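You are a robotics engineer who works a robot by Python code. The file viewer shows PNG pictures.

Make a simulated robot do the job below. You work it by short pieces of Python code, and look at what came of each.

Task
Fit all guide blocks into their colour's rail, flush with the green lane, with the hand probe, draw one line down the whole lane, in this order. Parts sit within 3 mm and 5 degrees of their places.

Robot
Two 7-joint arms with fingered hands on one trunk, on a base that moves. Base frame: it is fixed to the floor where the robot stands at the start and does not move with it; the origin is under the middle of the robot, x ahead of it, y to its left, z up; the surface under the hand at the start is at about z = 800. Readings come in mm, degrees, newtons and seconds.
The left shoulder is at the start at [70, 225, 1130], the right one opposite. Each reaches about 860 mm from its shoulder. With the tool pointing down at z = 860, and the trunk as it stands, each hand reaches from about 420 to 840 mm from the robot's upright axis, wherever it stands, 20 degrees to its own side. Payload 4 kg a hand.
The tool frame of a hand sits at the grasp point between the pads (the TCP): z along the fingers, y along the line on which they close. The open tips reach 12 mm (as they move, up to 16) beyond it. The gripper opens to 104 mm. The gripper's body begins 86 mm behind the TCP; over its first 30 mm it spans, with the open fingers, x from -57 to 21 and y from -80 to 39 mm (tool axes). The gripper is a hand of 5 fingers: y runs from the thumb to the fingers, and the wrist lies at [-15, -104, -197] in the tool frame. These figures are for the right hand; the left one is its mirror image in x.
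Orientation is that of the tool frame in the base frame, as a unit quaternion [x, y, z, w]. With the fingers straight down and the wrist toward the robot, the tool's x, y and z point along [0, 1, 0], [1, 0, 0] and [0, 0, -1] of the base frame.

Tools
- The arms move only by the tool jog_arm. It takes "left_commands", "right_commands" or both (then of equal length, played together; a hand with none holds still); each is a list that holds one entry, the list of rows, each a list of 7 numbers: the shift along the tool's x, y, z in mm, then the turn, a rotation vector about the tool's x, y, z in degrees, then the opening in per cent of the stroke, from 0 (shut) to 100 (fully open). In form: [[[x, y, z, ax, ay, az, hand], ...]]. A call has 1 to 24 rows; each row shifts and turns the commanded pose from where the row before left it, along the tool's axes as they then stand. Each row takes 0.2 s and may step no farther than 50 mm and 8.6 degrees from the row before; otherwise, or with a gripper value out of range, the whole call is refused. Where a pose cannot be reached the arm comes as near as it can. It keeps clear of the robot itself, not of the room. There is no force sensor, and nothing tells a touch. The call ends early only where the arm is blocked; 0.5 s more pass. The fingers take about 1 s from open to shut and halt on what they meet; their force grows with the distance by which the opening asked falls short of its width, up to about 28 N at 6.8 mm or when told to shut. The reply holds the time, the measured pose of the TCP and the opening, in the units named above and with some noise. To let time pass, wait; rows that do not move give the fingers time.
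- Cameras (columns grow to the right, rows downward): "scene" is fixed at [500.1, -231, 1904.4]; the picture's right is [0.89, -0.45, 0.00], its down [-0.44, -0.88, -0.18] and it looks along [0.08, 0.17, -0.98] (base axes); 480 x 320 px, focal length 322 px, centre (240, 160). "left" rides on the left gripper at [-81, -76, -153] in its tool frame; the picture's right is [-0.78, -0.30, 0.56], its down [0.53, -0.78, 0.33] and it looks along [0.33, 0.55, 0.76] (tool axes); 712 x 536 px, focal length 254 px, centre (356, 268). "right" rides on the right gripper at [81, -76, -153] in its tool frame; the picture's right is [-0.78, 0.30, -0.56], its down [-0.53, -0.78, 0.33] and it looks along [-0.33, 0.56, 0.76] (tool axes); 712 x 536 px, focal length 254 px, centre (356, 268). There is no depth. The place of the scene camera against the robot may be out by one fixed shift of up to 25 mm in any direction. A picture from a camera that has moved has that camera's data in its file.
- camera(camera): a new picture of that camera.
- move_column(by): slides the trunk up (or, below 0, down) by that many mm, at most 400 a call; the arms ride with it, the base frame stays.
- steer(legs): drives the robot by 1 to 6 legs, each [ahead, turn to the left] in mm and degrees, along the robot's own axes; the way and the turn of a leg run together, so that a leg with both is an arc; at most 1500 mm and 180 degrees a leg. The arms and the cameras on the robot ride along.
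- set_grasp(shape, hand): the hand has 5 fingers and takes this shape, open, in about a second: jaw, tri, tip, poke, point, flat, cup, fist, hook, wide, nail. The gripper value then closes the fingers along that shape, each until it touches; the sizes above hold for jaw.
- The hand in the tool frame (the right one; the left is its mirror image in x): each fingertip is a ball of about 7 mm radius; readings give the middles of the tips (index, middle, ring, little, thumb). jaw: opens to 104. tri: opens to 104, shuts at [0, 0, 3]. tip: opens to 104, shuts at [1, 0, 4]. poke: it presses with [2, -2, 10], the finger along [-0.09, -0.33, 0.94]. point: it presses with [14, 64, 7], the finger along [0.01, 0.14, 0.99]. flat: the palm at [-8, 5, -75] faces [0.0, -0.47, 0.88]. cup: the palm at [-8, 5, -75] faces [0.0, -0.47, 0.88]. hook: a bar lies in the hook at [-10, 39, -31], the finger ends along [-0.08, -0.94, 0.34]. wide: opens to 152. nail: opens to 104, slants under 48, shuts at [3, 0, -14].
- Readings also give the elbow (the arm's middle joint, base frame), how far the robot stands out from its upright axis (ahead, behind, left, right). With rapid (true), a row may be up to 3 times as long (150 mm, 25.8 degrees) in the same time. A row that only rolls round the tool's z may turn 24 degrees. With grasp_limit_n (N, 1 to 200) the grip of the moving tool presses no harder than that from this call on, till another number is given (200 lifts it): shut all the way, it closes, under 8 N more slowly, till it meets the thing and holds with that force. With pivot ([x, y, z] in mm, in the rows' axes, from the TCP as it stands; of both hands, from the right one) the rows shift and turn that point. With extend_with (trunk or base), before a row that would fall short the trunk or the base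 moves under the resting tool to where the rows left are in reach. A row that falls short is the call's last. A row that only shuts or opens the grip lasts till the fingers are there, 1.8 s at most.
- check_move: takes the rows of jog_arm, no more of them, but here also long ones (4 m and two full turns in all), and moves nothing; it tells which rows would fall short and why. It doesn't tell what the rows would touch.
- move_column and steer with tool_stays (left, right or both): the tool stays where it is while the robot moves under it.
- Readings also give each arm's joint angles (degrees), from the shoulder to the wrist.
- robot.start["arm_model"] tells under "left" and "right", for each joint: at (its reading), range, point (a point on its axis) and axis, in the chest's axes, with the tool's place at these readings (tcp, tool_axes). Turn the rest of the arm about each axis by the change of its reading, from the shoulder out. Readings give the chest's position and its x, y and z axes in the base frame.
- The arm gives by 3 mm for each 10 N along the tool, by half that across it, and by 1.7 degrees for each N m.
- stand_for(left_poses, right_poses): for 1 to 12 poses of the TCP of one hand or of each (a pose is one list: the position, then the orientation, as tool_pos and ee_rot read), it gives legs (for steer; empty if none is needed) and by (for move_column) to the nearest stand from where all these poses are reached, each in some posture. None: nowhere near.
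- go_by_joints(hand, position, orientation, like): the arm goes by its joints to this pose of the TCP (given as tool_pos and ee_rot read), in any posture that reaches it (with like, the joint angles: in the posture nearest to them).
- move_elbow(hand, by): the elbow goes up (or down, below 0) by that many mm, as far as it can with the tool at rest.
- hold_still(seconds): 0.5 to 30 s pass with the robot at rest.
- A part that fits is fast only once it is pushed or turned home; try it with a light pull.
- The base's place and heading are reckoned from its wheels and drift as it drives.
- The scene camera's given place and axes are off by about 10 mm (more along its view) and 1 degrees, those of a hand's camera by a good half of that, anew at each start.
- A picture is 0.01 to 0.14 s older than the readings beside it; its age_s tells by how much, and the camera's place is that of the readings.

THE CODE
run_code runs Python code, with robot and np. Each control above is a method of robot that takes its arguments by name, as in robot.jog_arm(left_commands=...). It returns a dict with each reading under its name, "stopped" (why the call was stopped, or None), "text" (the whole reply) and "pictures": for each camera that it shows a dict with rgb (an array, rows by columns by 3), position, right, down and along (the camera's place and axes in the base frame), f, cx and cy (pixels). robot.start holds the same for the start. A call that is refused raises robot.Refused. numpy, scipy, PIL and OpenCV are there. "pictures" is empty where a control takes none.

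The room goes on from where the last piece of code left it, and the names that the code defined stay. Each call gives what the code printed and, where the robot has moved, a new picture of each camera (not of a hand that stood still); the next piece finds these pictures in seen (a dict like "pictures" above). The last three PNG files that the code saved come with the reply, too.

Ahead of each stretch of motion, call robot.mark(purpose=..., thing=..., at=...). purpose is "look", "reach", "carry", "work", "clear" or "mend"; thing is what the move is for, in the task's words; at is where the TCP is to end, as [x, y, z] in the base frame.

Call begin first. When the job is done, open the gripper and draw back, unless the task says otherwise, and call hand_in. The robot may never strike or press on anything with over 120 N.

Request:
begin()

```text
The code runs in /workdir/runs/start0.
clock: 0.0
left_tool_pos: [492.8, 94.4, 1054.9]
left_ee_rot: [0.707, 0.707, 0.001, 0.0]
left_finger_gap: 103.4
left_shape: jaw
left_fingertips: [[-6.2, 58.3, 2.8], [10.6, 59.0, 4.9], [27.6, 59.9, -0.1], [43.5, 57.3, -19.2], [0.1, -59.7, 1.6]]
left_joint angles: [78.2, 28.5, -52.3, 119.0, 55.0, -115.2, 68.1]
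left_elbow: [365.7, 367.1, 1083.2]
right_tool_pos: [515.1, -328.7, 1075.6]
right_ee_rot: [0.706, 0.708, -0.001, 0.001]
right_finger_gap: 103.8
right_shape: jaw
right_fingertips: [[6.3, 58.4, 2.7], [-11.1, 58.7, 4.3], [-28.0, 58.9, -0.3], [-42.8, 57.2, -19.4], [0.6, -58.4, 2.0]]
right_joint angles: [-13.8, 127.5, 19.1, 112.9, 100.5, -47.7, 41.6]
right_elbow: [137.3, -483.2, 1325.9]
trunk travel left (down, up): [-625.0, 315.0]
robot x, y, heading: [1.3, -1.7, -0.2]
stands out: [591.0, 270.0, 444.0, 564.0]
chest position: [0.1, -0.6, 1130.4]
chest axes: [[1.0, 0.0, -0.0002], [0.0, 1.0, 0.0001], [0.0002, -0.0001, 1.0]]
at 0 s; pictures: scene, right, left
```

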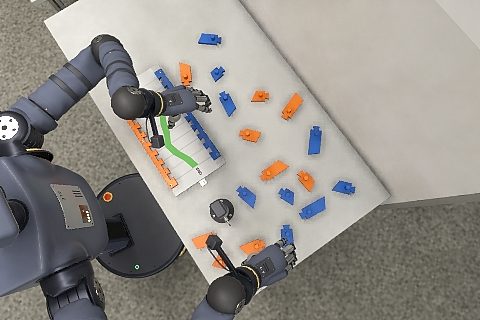

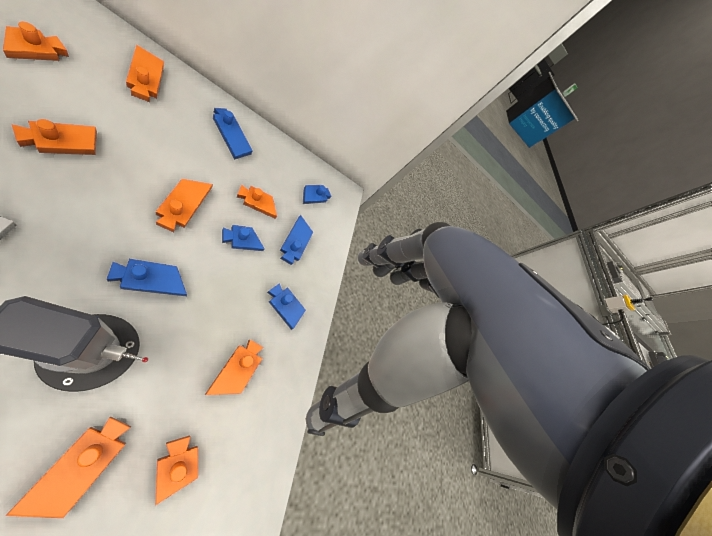

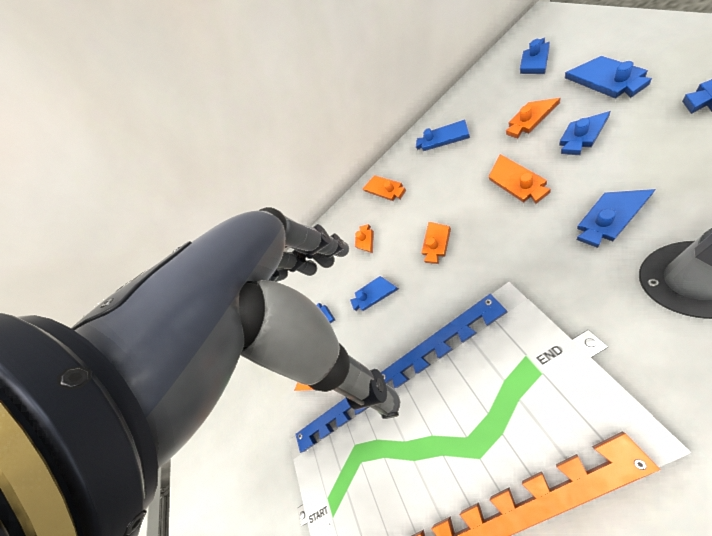

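```python
import cv2, json, os
from PIL import Image
print(robot.start.keys())
P=robot.start['pictures']
for k,v in P.items():
    print(k,{a:(b if a!='rgb' else b.shape) for a,b in v.items()})
print(robot.start['arm_model'])
print(os.getcwd())
def save(img,name,s=2):
    Image.fromarray(img).resize((int(img.shape[1]*s),int(img.shape[0]*s)),Image.LANCZOS).save(name)
save(P['scene']['rgb'],'s.png',4)
save(P['left']['rgb'],'l.png',2.4)
save(P['right']['rgb'],'r.png',2.4)
```

```text
dict_keys(['stopped', 'text', 'clock', 'left_tool_pos', 'left_ee_rot', 'left_finger_gap', 'left_shape', 'left_fingertips', 'left_joint angles', 'left_elbow', 'right_tool_pos', 'right_ee_rot', 'right_finger_gap', 'right_shape', 'right_fingertips', 'right_joint angles', 'right_elbow', 'trunk travel left (down, up)', 'robot x, y, heading', 'stands out', 'chest position', 'chest axes', 'pictures', 'arm_model'])
scene {'position': array([ 500.1, -231. , 1904.4]), 'right': array([ 0.8934, -0.4493,  0.    ]), 'down': array([-0.4416, -0.878 , -0.1847]), 'along': array([ 0.083 ,  0.165 , -0.9828]), 'f': 321.5, 'cx': 240.0, 'cy': 160.0, 'age_s': 0.055, 'rgb': (320, 480, 3)}
right {'position': array([ 436.9, -246.8, 1229.1]), 'right': array([ 0.2969, -0.776 ,  0.5566]), 'down': array([-0.7762, -0.5357, -0.3326]), 'along': array([ 0.5561, -0.3333, -0.7614]), 'f': 254.0, 'cx': 356.0, 'cy': 268.0, 'age_s': 0.03, 'rgb': (536, 712, 3)}
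left {'position': array([ 415. ,   13.4, 1207.4]), 'right': array([-0.2961, -0.7765, -0.5562]), 'down': array([-0.7774,  0.5342, -0.3319]), 'along': array([ 0.5549,  0.3341, -0.7619]), 'f': 254.0, 'cx': 356.0, 'cy': 268.0, 'age_s': 0.039, 'rgb': (536, 712, 3)}
{'left': {'at': [78.23, 28.5, -52.33, 119.03, 54.96, -115.17, 68.11], 'range': [[-66.0, 170.0], [-23.0, 147.0], [-147.0, 147.0], [2.0, 144.0], [-164.0, 164.0], [-115.0, 115.0], [-172.0, 172.0]], 'point': [[69.8, 155.1, 0.1], [69.8, 225.1, 0.1], [155.0, 272.3, -17.7], [363.6, 368.6, -48.6], [384.9, 286.9, 7.2], [388.0, 109.9, 121.6], [421.1, 109.9, 77.7]], 'axis': [[0.0, -1.0, 0.0001], [0.2037, 0.0001, 0.979], [-0.8604, -0.4771, 0.1791], [0.1242, -0.5372, -0.8343], [-0.0145, 0.8397, -0.5429], [-0.741, -0.3735, -0.558], [-0.6014, -0.0003, 0.7989]], 'slides': [False, False, False, False, False, False, False], 'tcp': [492.3, 94.9, -75.7], 'tool_axes': [[-0.0008, 1.0, -0.0002], [1.0, 0.0008, -0.0005], [-0.0005, -0.0002, -1.0]]}, 'right': {'at': [-13.8, 127.49, 19.14, 112.86, 100.5, -47.72, 41.57], 'range': [[-66.0, 170.0], [-23.0, 147.0], [-147.0, 147.0], [2.0, 144.0], [-164.0, 164.0], [-115.0, 115.0], [-172.0, 172.0]], 'point': [[69.8, -154.9, 0.1], [69.8, -224.9, 0.1], [84.2, -303.5, 58.6], [137.3, -482.7, 195.7], [231.5, -447.0, 186.6], [409.9, -343.3, 143.5], [443.0, -343.2, 99.5]], 'axis': [[0.0, -1.0, 0.0001], [-0.9712, 0.0, 0.2384], [0.1451, -0.7934, 0.5912], [-0.1397, 0.5751, 0.8061], [0.8462, 0.4921, -0.2044], [0.5311, -0.7474, 0.3991], [0.6016, 0.0009, -0.7988]], 'slides': [False, False, False, False, False, False, False], 'tcp': [514.2, -328.1, -53.8], 'tool_axes': [[-0.0013, 1.0, 0.0001], [1.0, 0.0013, -0.0003], [-0.0003, 0.0001, -1.0]]}}
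/workdir/runs/start0
at 0 s; pictures: s.png, l.png, r.png
```

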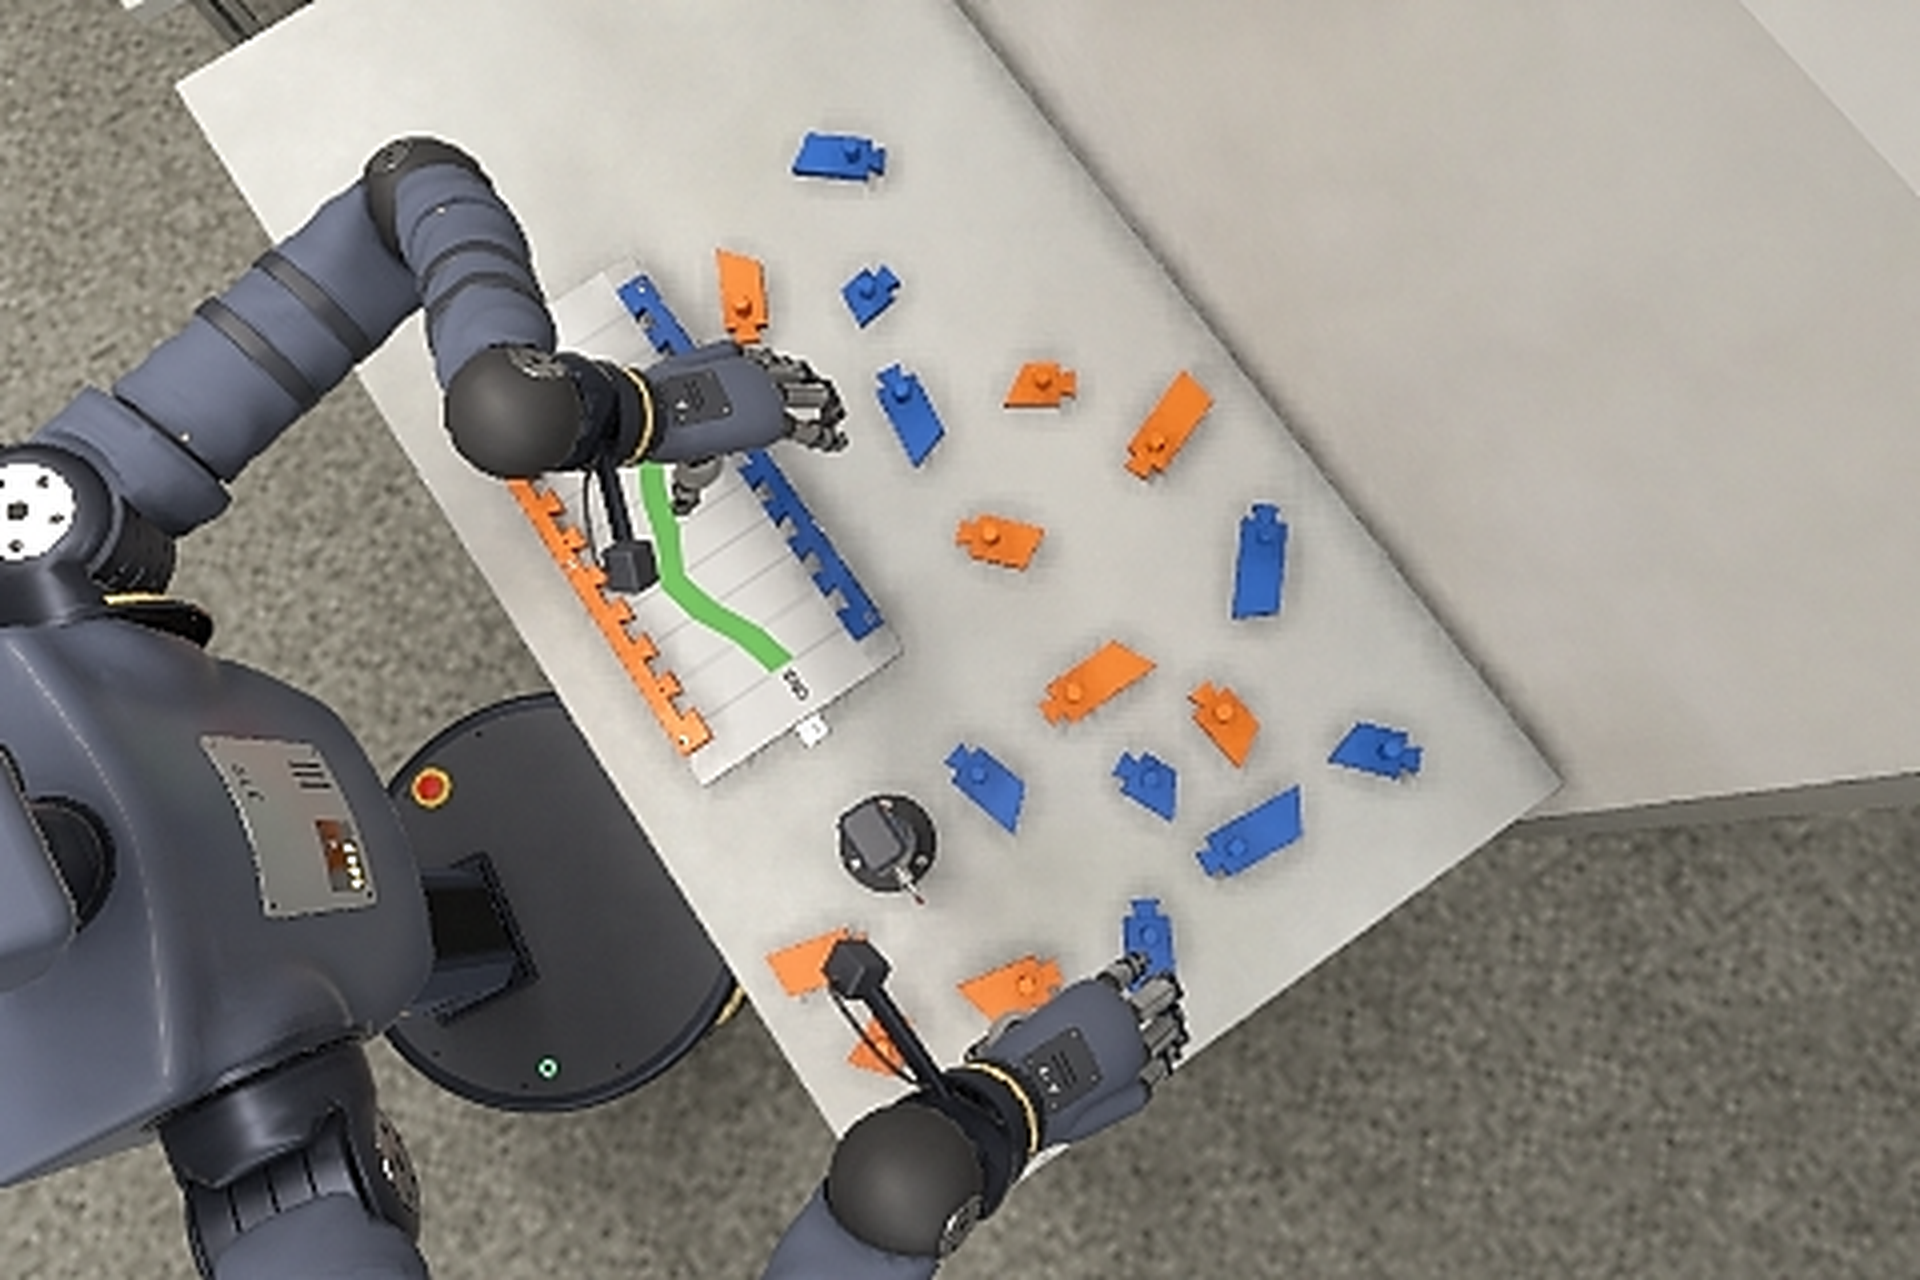

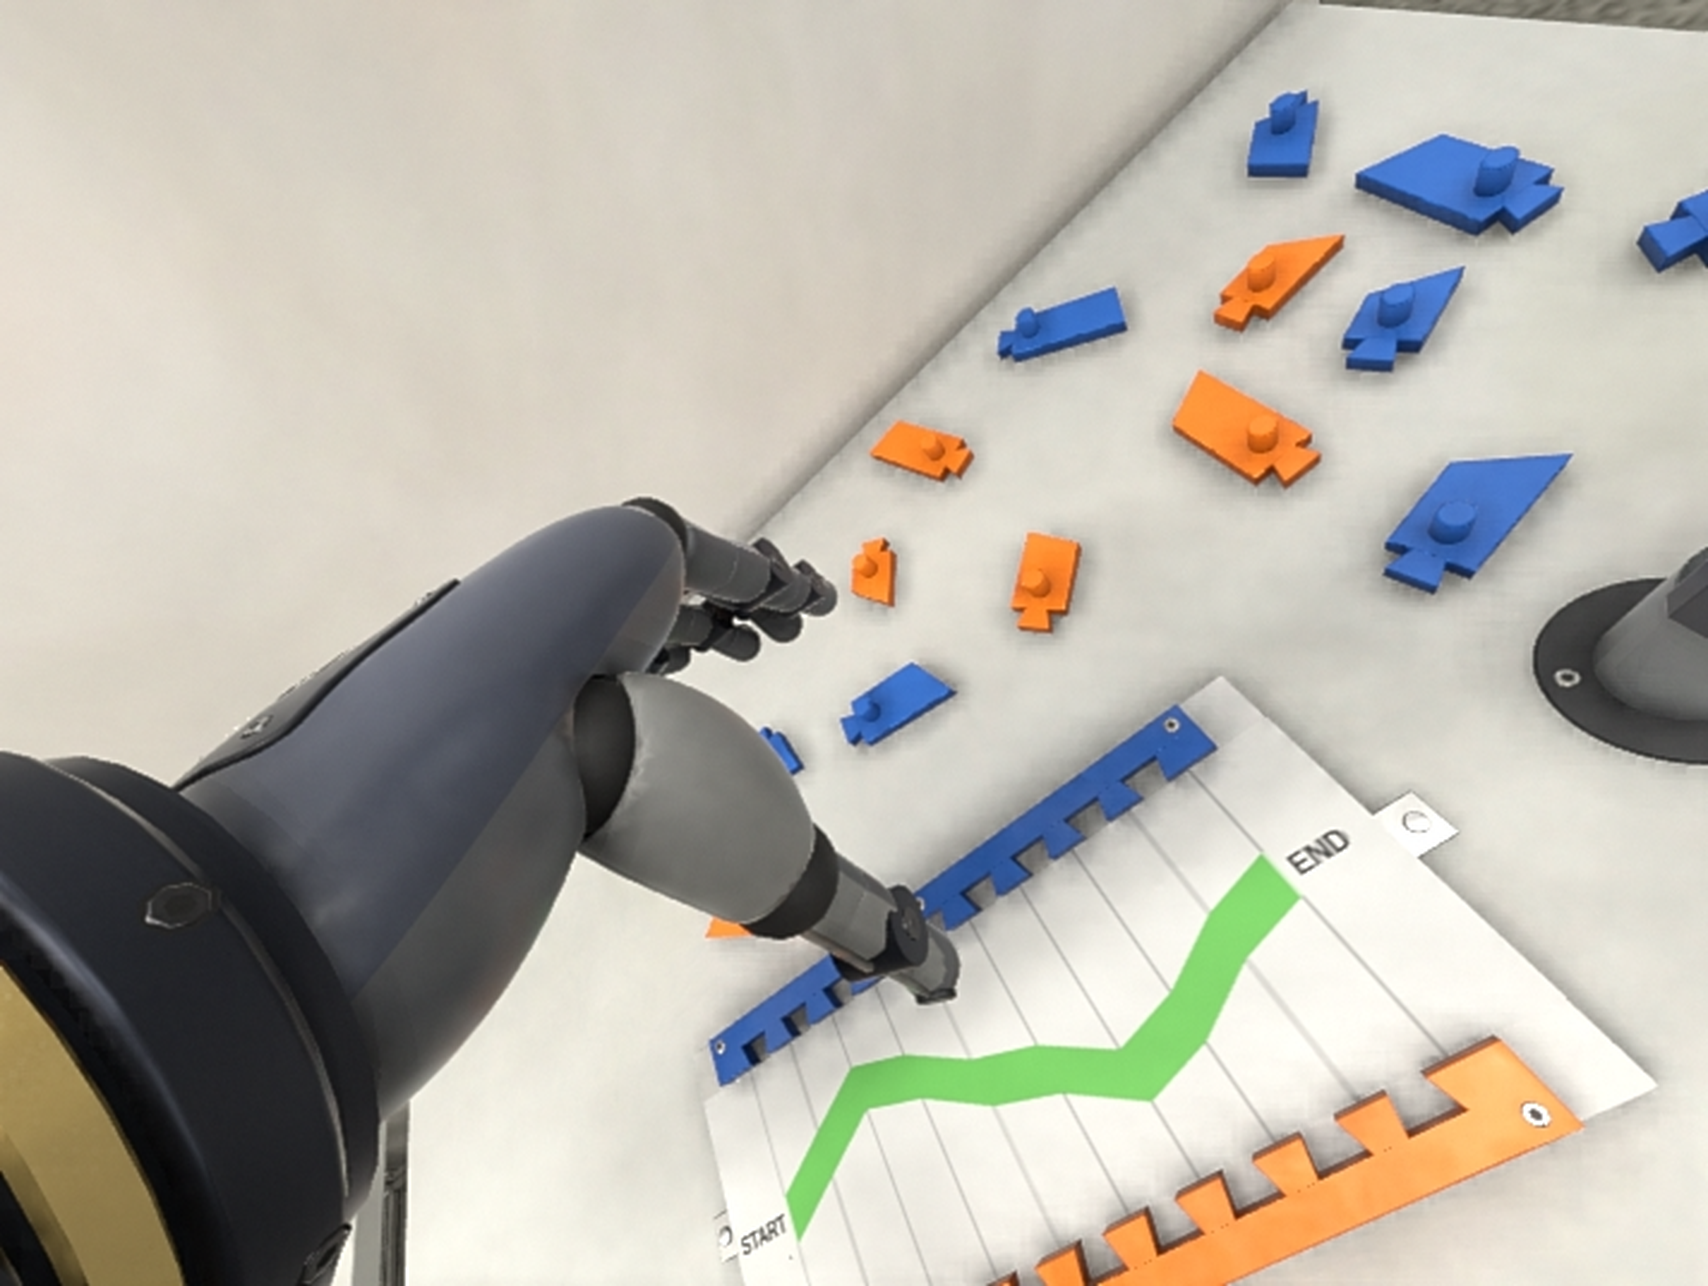

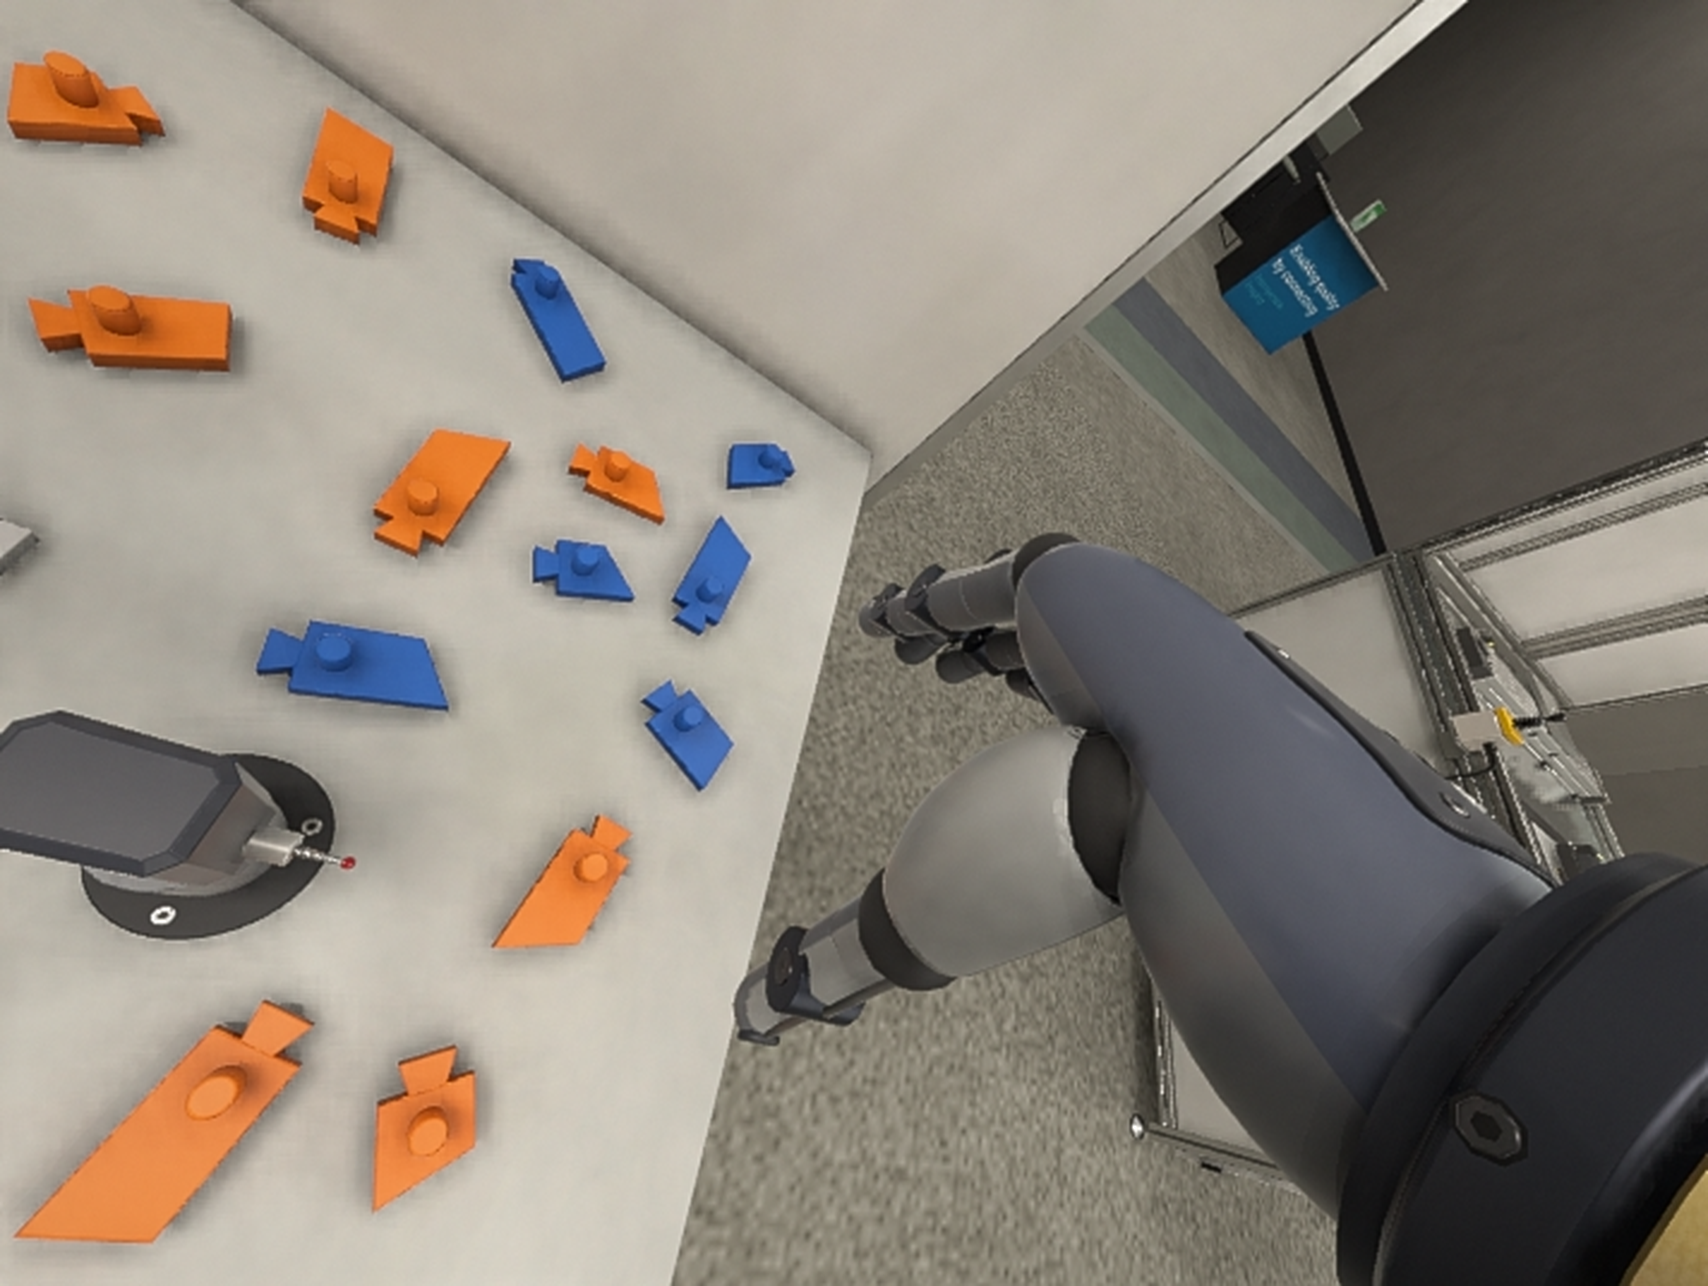

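```python
from scipy.spatial.transform import Rotation as Rot
def camR(c): return np.stack([c['right'],c['down'],c['along']],1)
def proj(c,X):
    X=np.asarray(X,float); q=(X-c['position'])@camR(c)
    return np.stack([c['cx']+c['f']*q[...,0]/q[...,2], c['cy']+c['f']*q[...,1]/q[...,2]],-1)
def back(c,uv,z):
    uv=np.asarray(uv,float)
    d=np.stack([(uv[...,0]-c['cx'])/c['f'],(uv[...,1]-c['cy'])/c['f'],np.ones(uv.shape[:-1])],-1)@camR(c).T
    t=(z-c['position'][2])/d[...,2]
    return c['position']+d*t[...,None]
def ortho(c,z,x0,x1,y0,y1,s=2,grid=50,interp=cv2.INTER_CUBIC):
    # image: up = +x, left = +y
    xs=x1-(np.arange(int((x1-x0)*s))+.5)/s; ys=y1-(np.arange(int((y1-y0)*s))+.5)/s
    X,Y=np.meshgrid(xs,ys,indexing='ij')
    W=np.stack([X,Y,np.full_like(X,z)],-1)
    uv=proj(c,W)-0.5
    dep=(W-c['position'])@c['along']
    uv[dep<=1]=-100
    im=cv2.remap(c['rgb'],uv[...,0].astype(np.float32),uv[...,1].astype(np.float32),interp)
    if grid:
        im=im.copy()
        for x in np.arange(np.ceil(x0/grid)*grid,x1,grid):
            r=int((x1-x)*s); cv2.line(im,(0,r),(12,r),(255,0,0),1); cv2.putText(im,str(int(x)),(14,r+4),0,.45,(255,0,0),1)
            for y in np.arange(np.ceil(y0/grid)*grid,y1,grid):
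                cv2.drawMarker(im,(int((y1-y)*s),r),(255,0,0),cv2.MARKER_CROSS,5,1)
        for y in np.arange(np.ceil(y0/grid)*grid,y1,grid):
            cc=int((y1-y)*s); cv2.line(im,(cc,0),(cc,12),(255,0,0),1); cv2.putText(im,str(int(y)),(cc-14,26),0,.45,(255,0,0),1)
    return im
for k in P: Image.fromarray(ortho(P[k],808,250,950,-650,500,1.6)).save('o_'+k+'.png')
```

```text
at 0 s; pictures: o_scene.png, o_right.png, o_left.png
```

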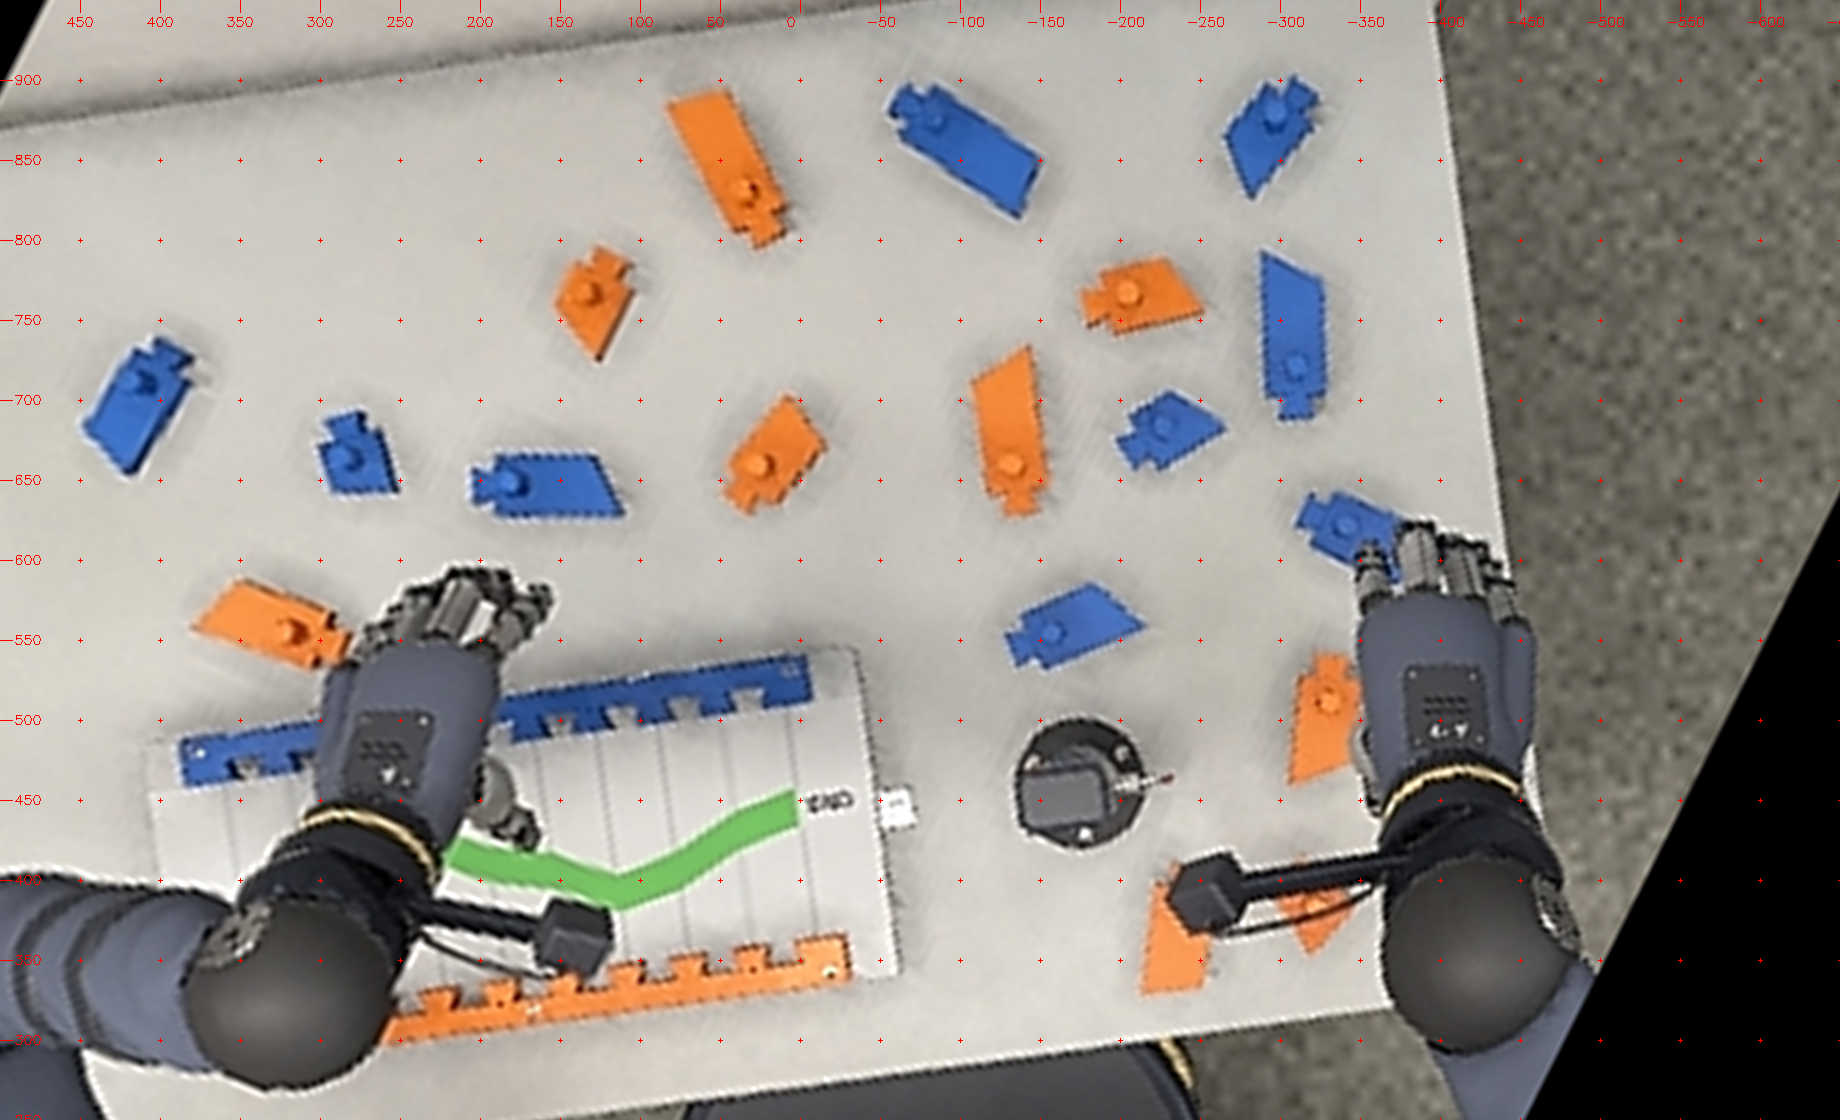

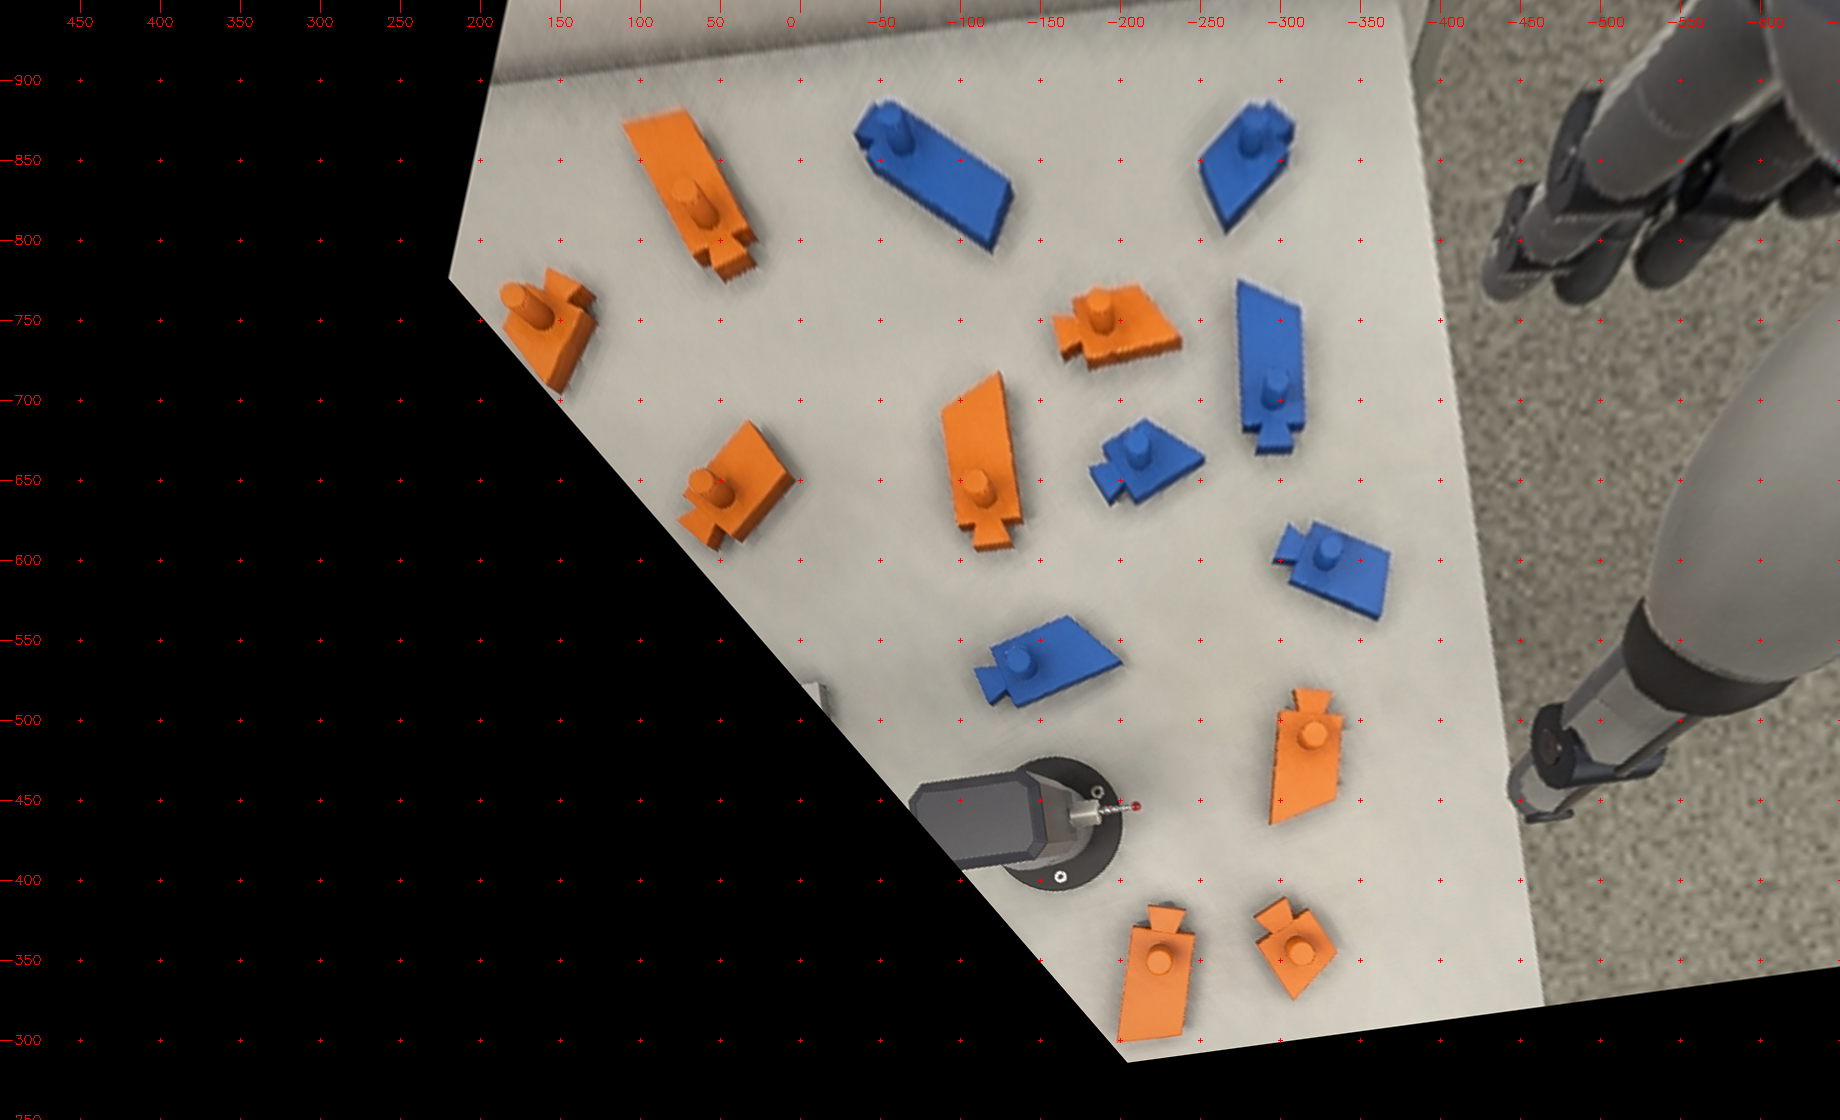

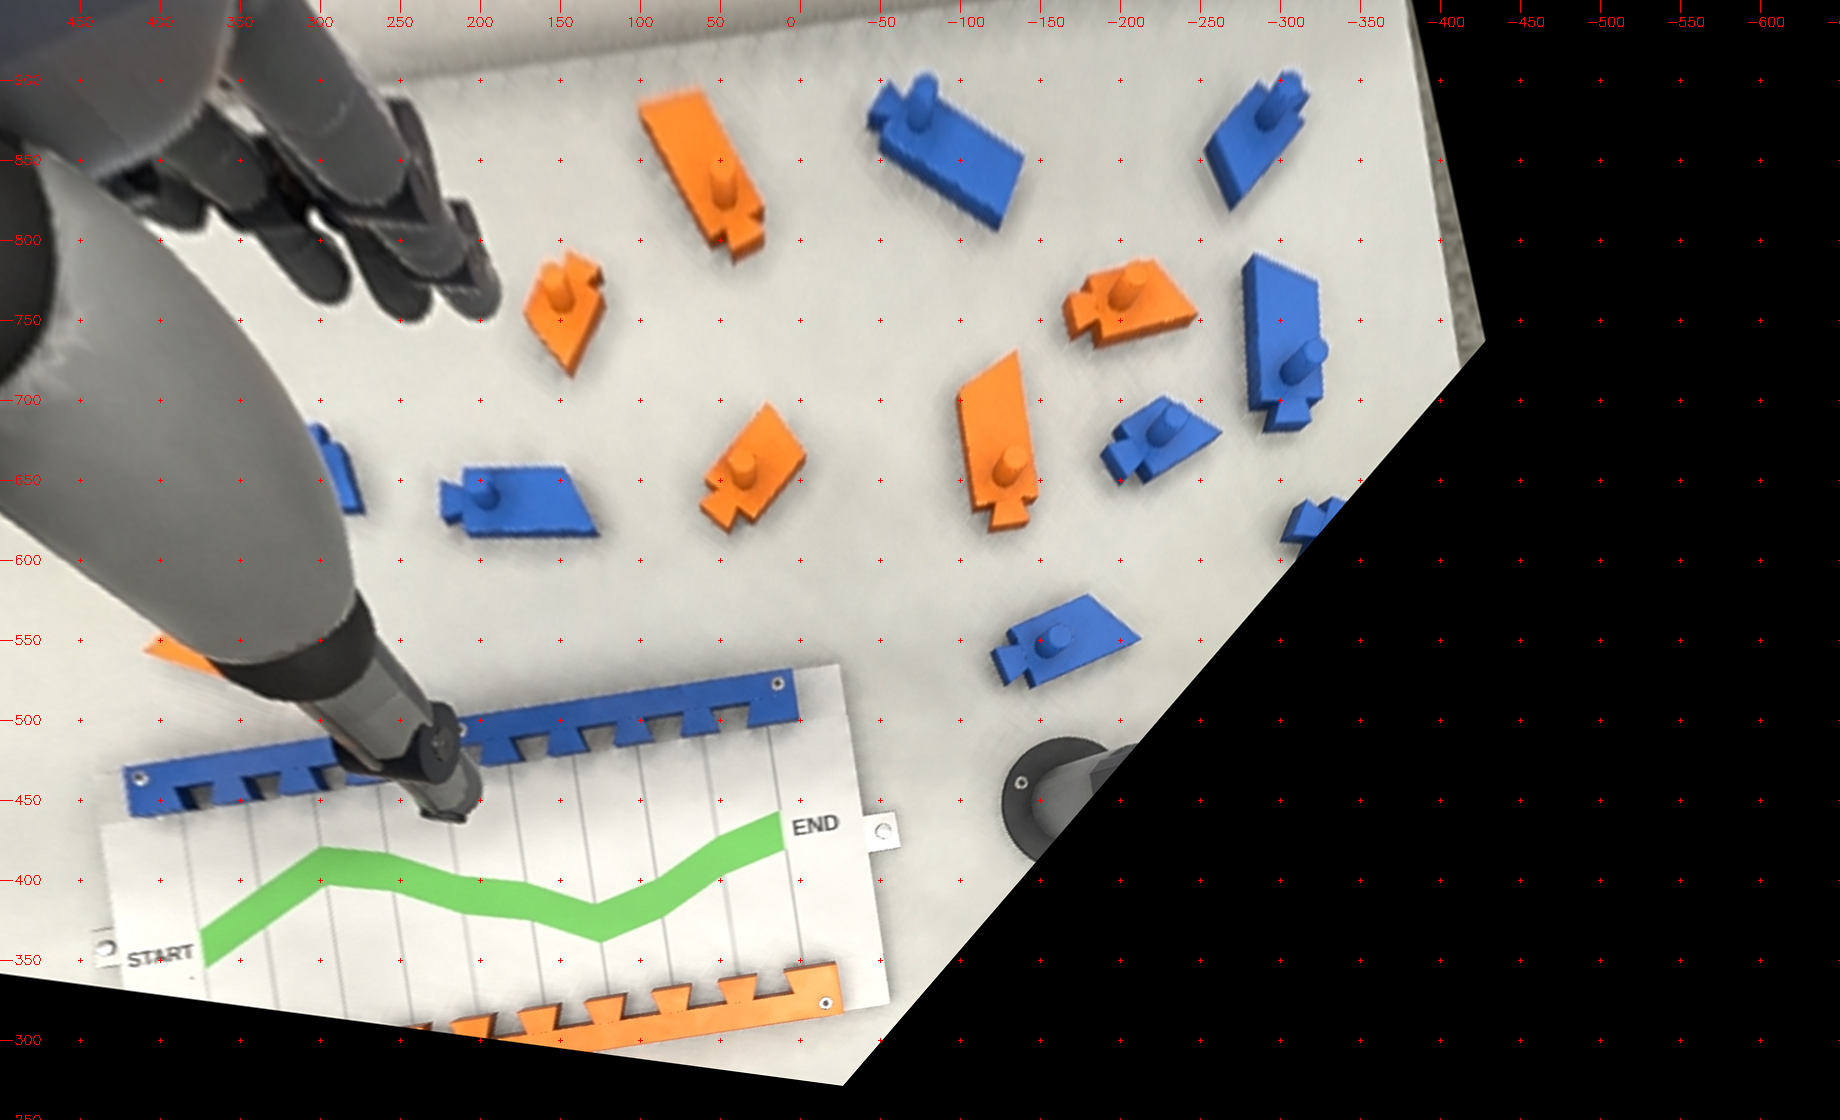

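```python
import time, datetime
print(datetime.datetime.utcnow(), os.cpu_count())
try:
    import shapely; print('shapely')
except Exception as e: print(e)
try:
    import numba; print('numba')
except Exception as e: print(e)
S0={}
for cam in ['left','right','scene']:
    rs=[robot.camera(camera=cam) for i in range(6)]
    S0[cam]=rs
    for r in rs:
        c=r['pictures'][cam]
        print(cam,r['clock'],c['position'],c['along'],r.get('left_tool_pos'),r.get('left_ee_rot'),r.get('right_tool_pos'))
print(rs[-1]['text'])
def avg(rs,cam):
    return np.mean([r['pictures'][cam]['rgb'].astype(float) for r in rs],0)
def crop(img,x0,y0,x1,y1,s,name,interp=cv2.INTER_CUBIC):
    im=cv2.resize(np.clip(img[y0:y1,x0:x1],0,255).astype(np.uint8),None,fx=s,fy=s,interpolation=interp)
    Image.fromarray(im).save(name); return im
crop(avg(S0['right'],'right'),0,240,240,530,5,'a.png')
crop(avg(S0['left'],'left'),420,170,712,536,4,'b.png')
crop(avg(S0['scene'],'scene'),190,180,260,240,14,'c.png')
```

```text
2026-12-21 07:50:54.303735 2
No module named 'shapely'
No module named 'numba'
Traceback (most recent call last):
  File "code3", line 16, in <module>
    print(cam,r['clock'],c['position'],c['along'],r.get('left_tool_pos'),r.get('left_ee_rot'),r.get('right_tool_pos'))
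              ~^^^^^^^^^
KeyError: 'clock'
at 0 s; pictures: none, as the robot has not moved
```

```python
print(rs[-1]['text'], rs[-1].keys())
S0={}
for cam in ['left','right','scene']:
    rs=[robot.camera(camera=cam) for i in range(6)]
    S0[cam]=rs
    for r in rs:
        c=r['pictures'][cam]
        print(cam,c['position'],c['along'],c['right'],c['age_s'])
def avg(rs,cam):
    return np.mean([r['pictures'][cam]['rgb'].astype(float) for r in rs],0)
def crop(img,x0,y0,x1,y1,s,name,interp=cv2.INTER_CUBIC):
    im=cv2.resize(np.clip(img[y0:y1,x0:x1],0,255).astype(np.uint8),None,fx=s,fy=s,interpolation=interp)
    Image.fromarray(im).save(name); return im
crop(avg(S0['right'],'right'),0,240,240,530,5,'a.png')
crop(avg(S0['left'],'left'),420,170,712,536,4,'b.png')
crop(avg(S0['scene'],'scene'),190,180,260,240,14,'c.png')
print(np.std([r['pictures']['left']['rgb'].astype(float) for r in S0['left']],0).mean())
```

```text
taken dict_keys(['stopped', 'text', 'taken', 'pictures'])
left [ 415.    13.4 1207.4] [ 0.5549  0.3341 -0.7619] [-0.2961 -0.7765 -0.5562] 0.039
left [ 415.    13.4 1207.4] [ 0.5549  0.3341 -0.7619] [-0.2961 -0.7765 -0.5562] 0.039
left [ 415.    13.4 1207.4] [ 0.5549  0.3341 -0.7619] [-0.2961 -0.7765 -0.5562] 0.039
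left [ 415.    13.4 1207.4] [ 0.5549  0.3341 -0.7619] [-0.2961 -0.7765 -0.5562] 0.039
left [ 415.    13.4 1207.4] [ 0.5549  0.3341 -0.7619] [-0.2961 -0.7765 -0.5562] 0.039
left [ 415.    13.4 1207.4] [ 0.5549  0.3341 -0.7619] [-0.2961 -0.7765 -0.5562] 0.039
right [ 436.9 -246.8 1229.1] [ 0.5561 -0.3333 -0.7614] [ 0.2969 -0.776   0.5566] 0.03
right [ 436.9 -246.8 1229.1] [ 0.5561 -0.3333 -0.7614] [ 0.2969 -0.776   0.5566] 0.03
right [ 436.9 -246.8 1229.1] [ 0.5561 -0.3333 -0.7614] [ 0.2969 -0.776   0.5566] 0.03
right [ 436.9 -246.8 1229.1] [ 0.5561 -0.3333 -0.7614] [ 0.2969 -0.776   0.5566] 0.03
right [ 436.9 -246.8 1229.1] [ 0.5561 -0.3333 -0.7614] [ 0.2969 -0.776   0.5566] 0.03
right [ 436.9 -246.8 1229.1] [ 0.5561 -0.3333 -0.7614] [ 0.2969 -0.776   0.5566] 0.03
scene [ 500.1 -231.  1904.4] [ 0.083   0.165  -0.9828] [ 0.8934 -0.4493  0.    ] 0.055
scene [ 500.1 -231.  1904.4] [ 0.083   0.165  -0.9828] [ 0.8934 -0.4493  0.    ] 0.055
scene [ 500.1 -231.  1904.4] [ 0.083   0.165  -0.9828] [ 0.8934 -0.4493  0.    ] 0.055
scene [ 500.1 -231.  1904.4] [ 0.083   0.165  -0.9828] [ 0.8934 -0.4493  0.    ] 0.055
scene [ 500.1 -231.  1904.4] [ 0.083   0.165  -0.9828] [ 0.8934 -0.4493  0.    ] 0.055
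scene [ 500.1 -231.  1904.4] [ 0.083   0.165  -0.9828] [ 0.8934 -0.4493  0.    ] 0.055
5.109506679654949
at 0 s; pictures: a.png, b.png, c.png
```

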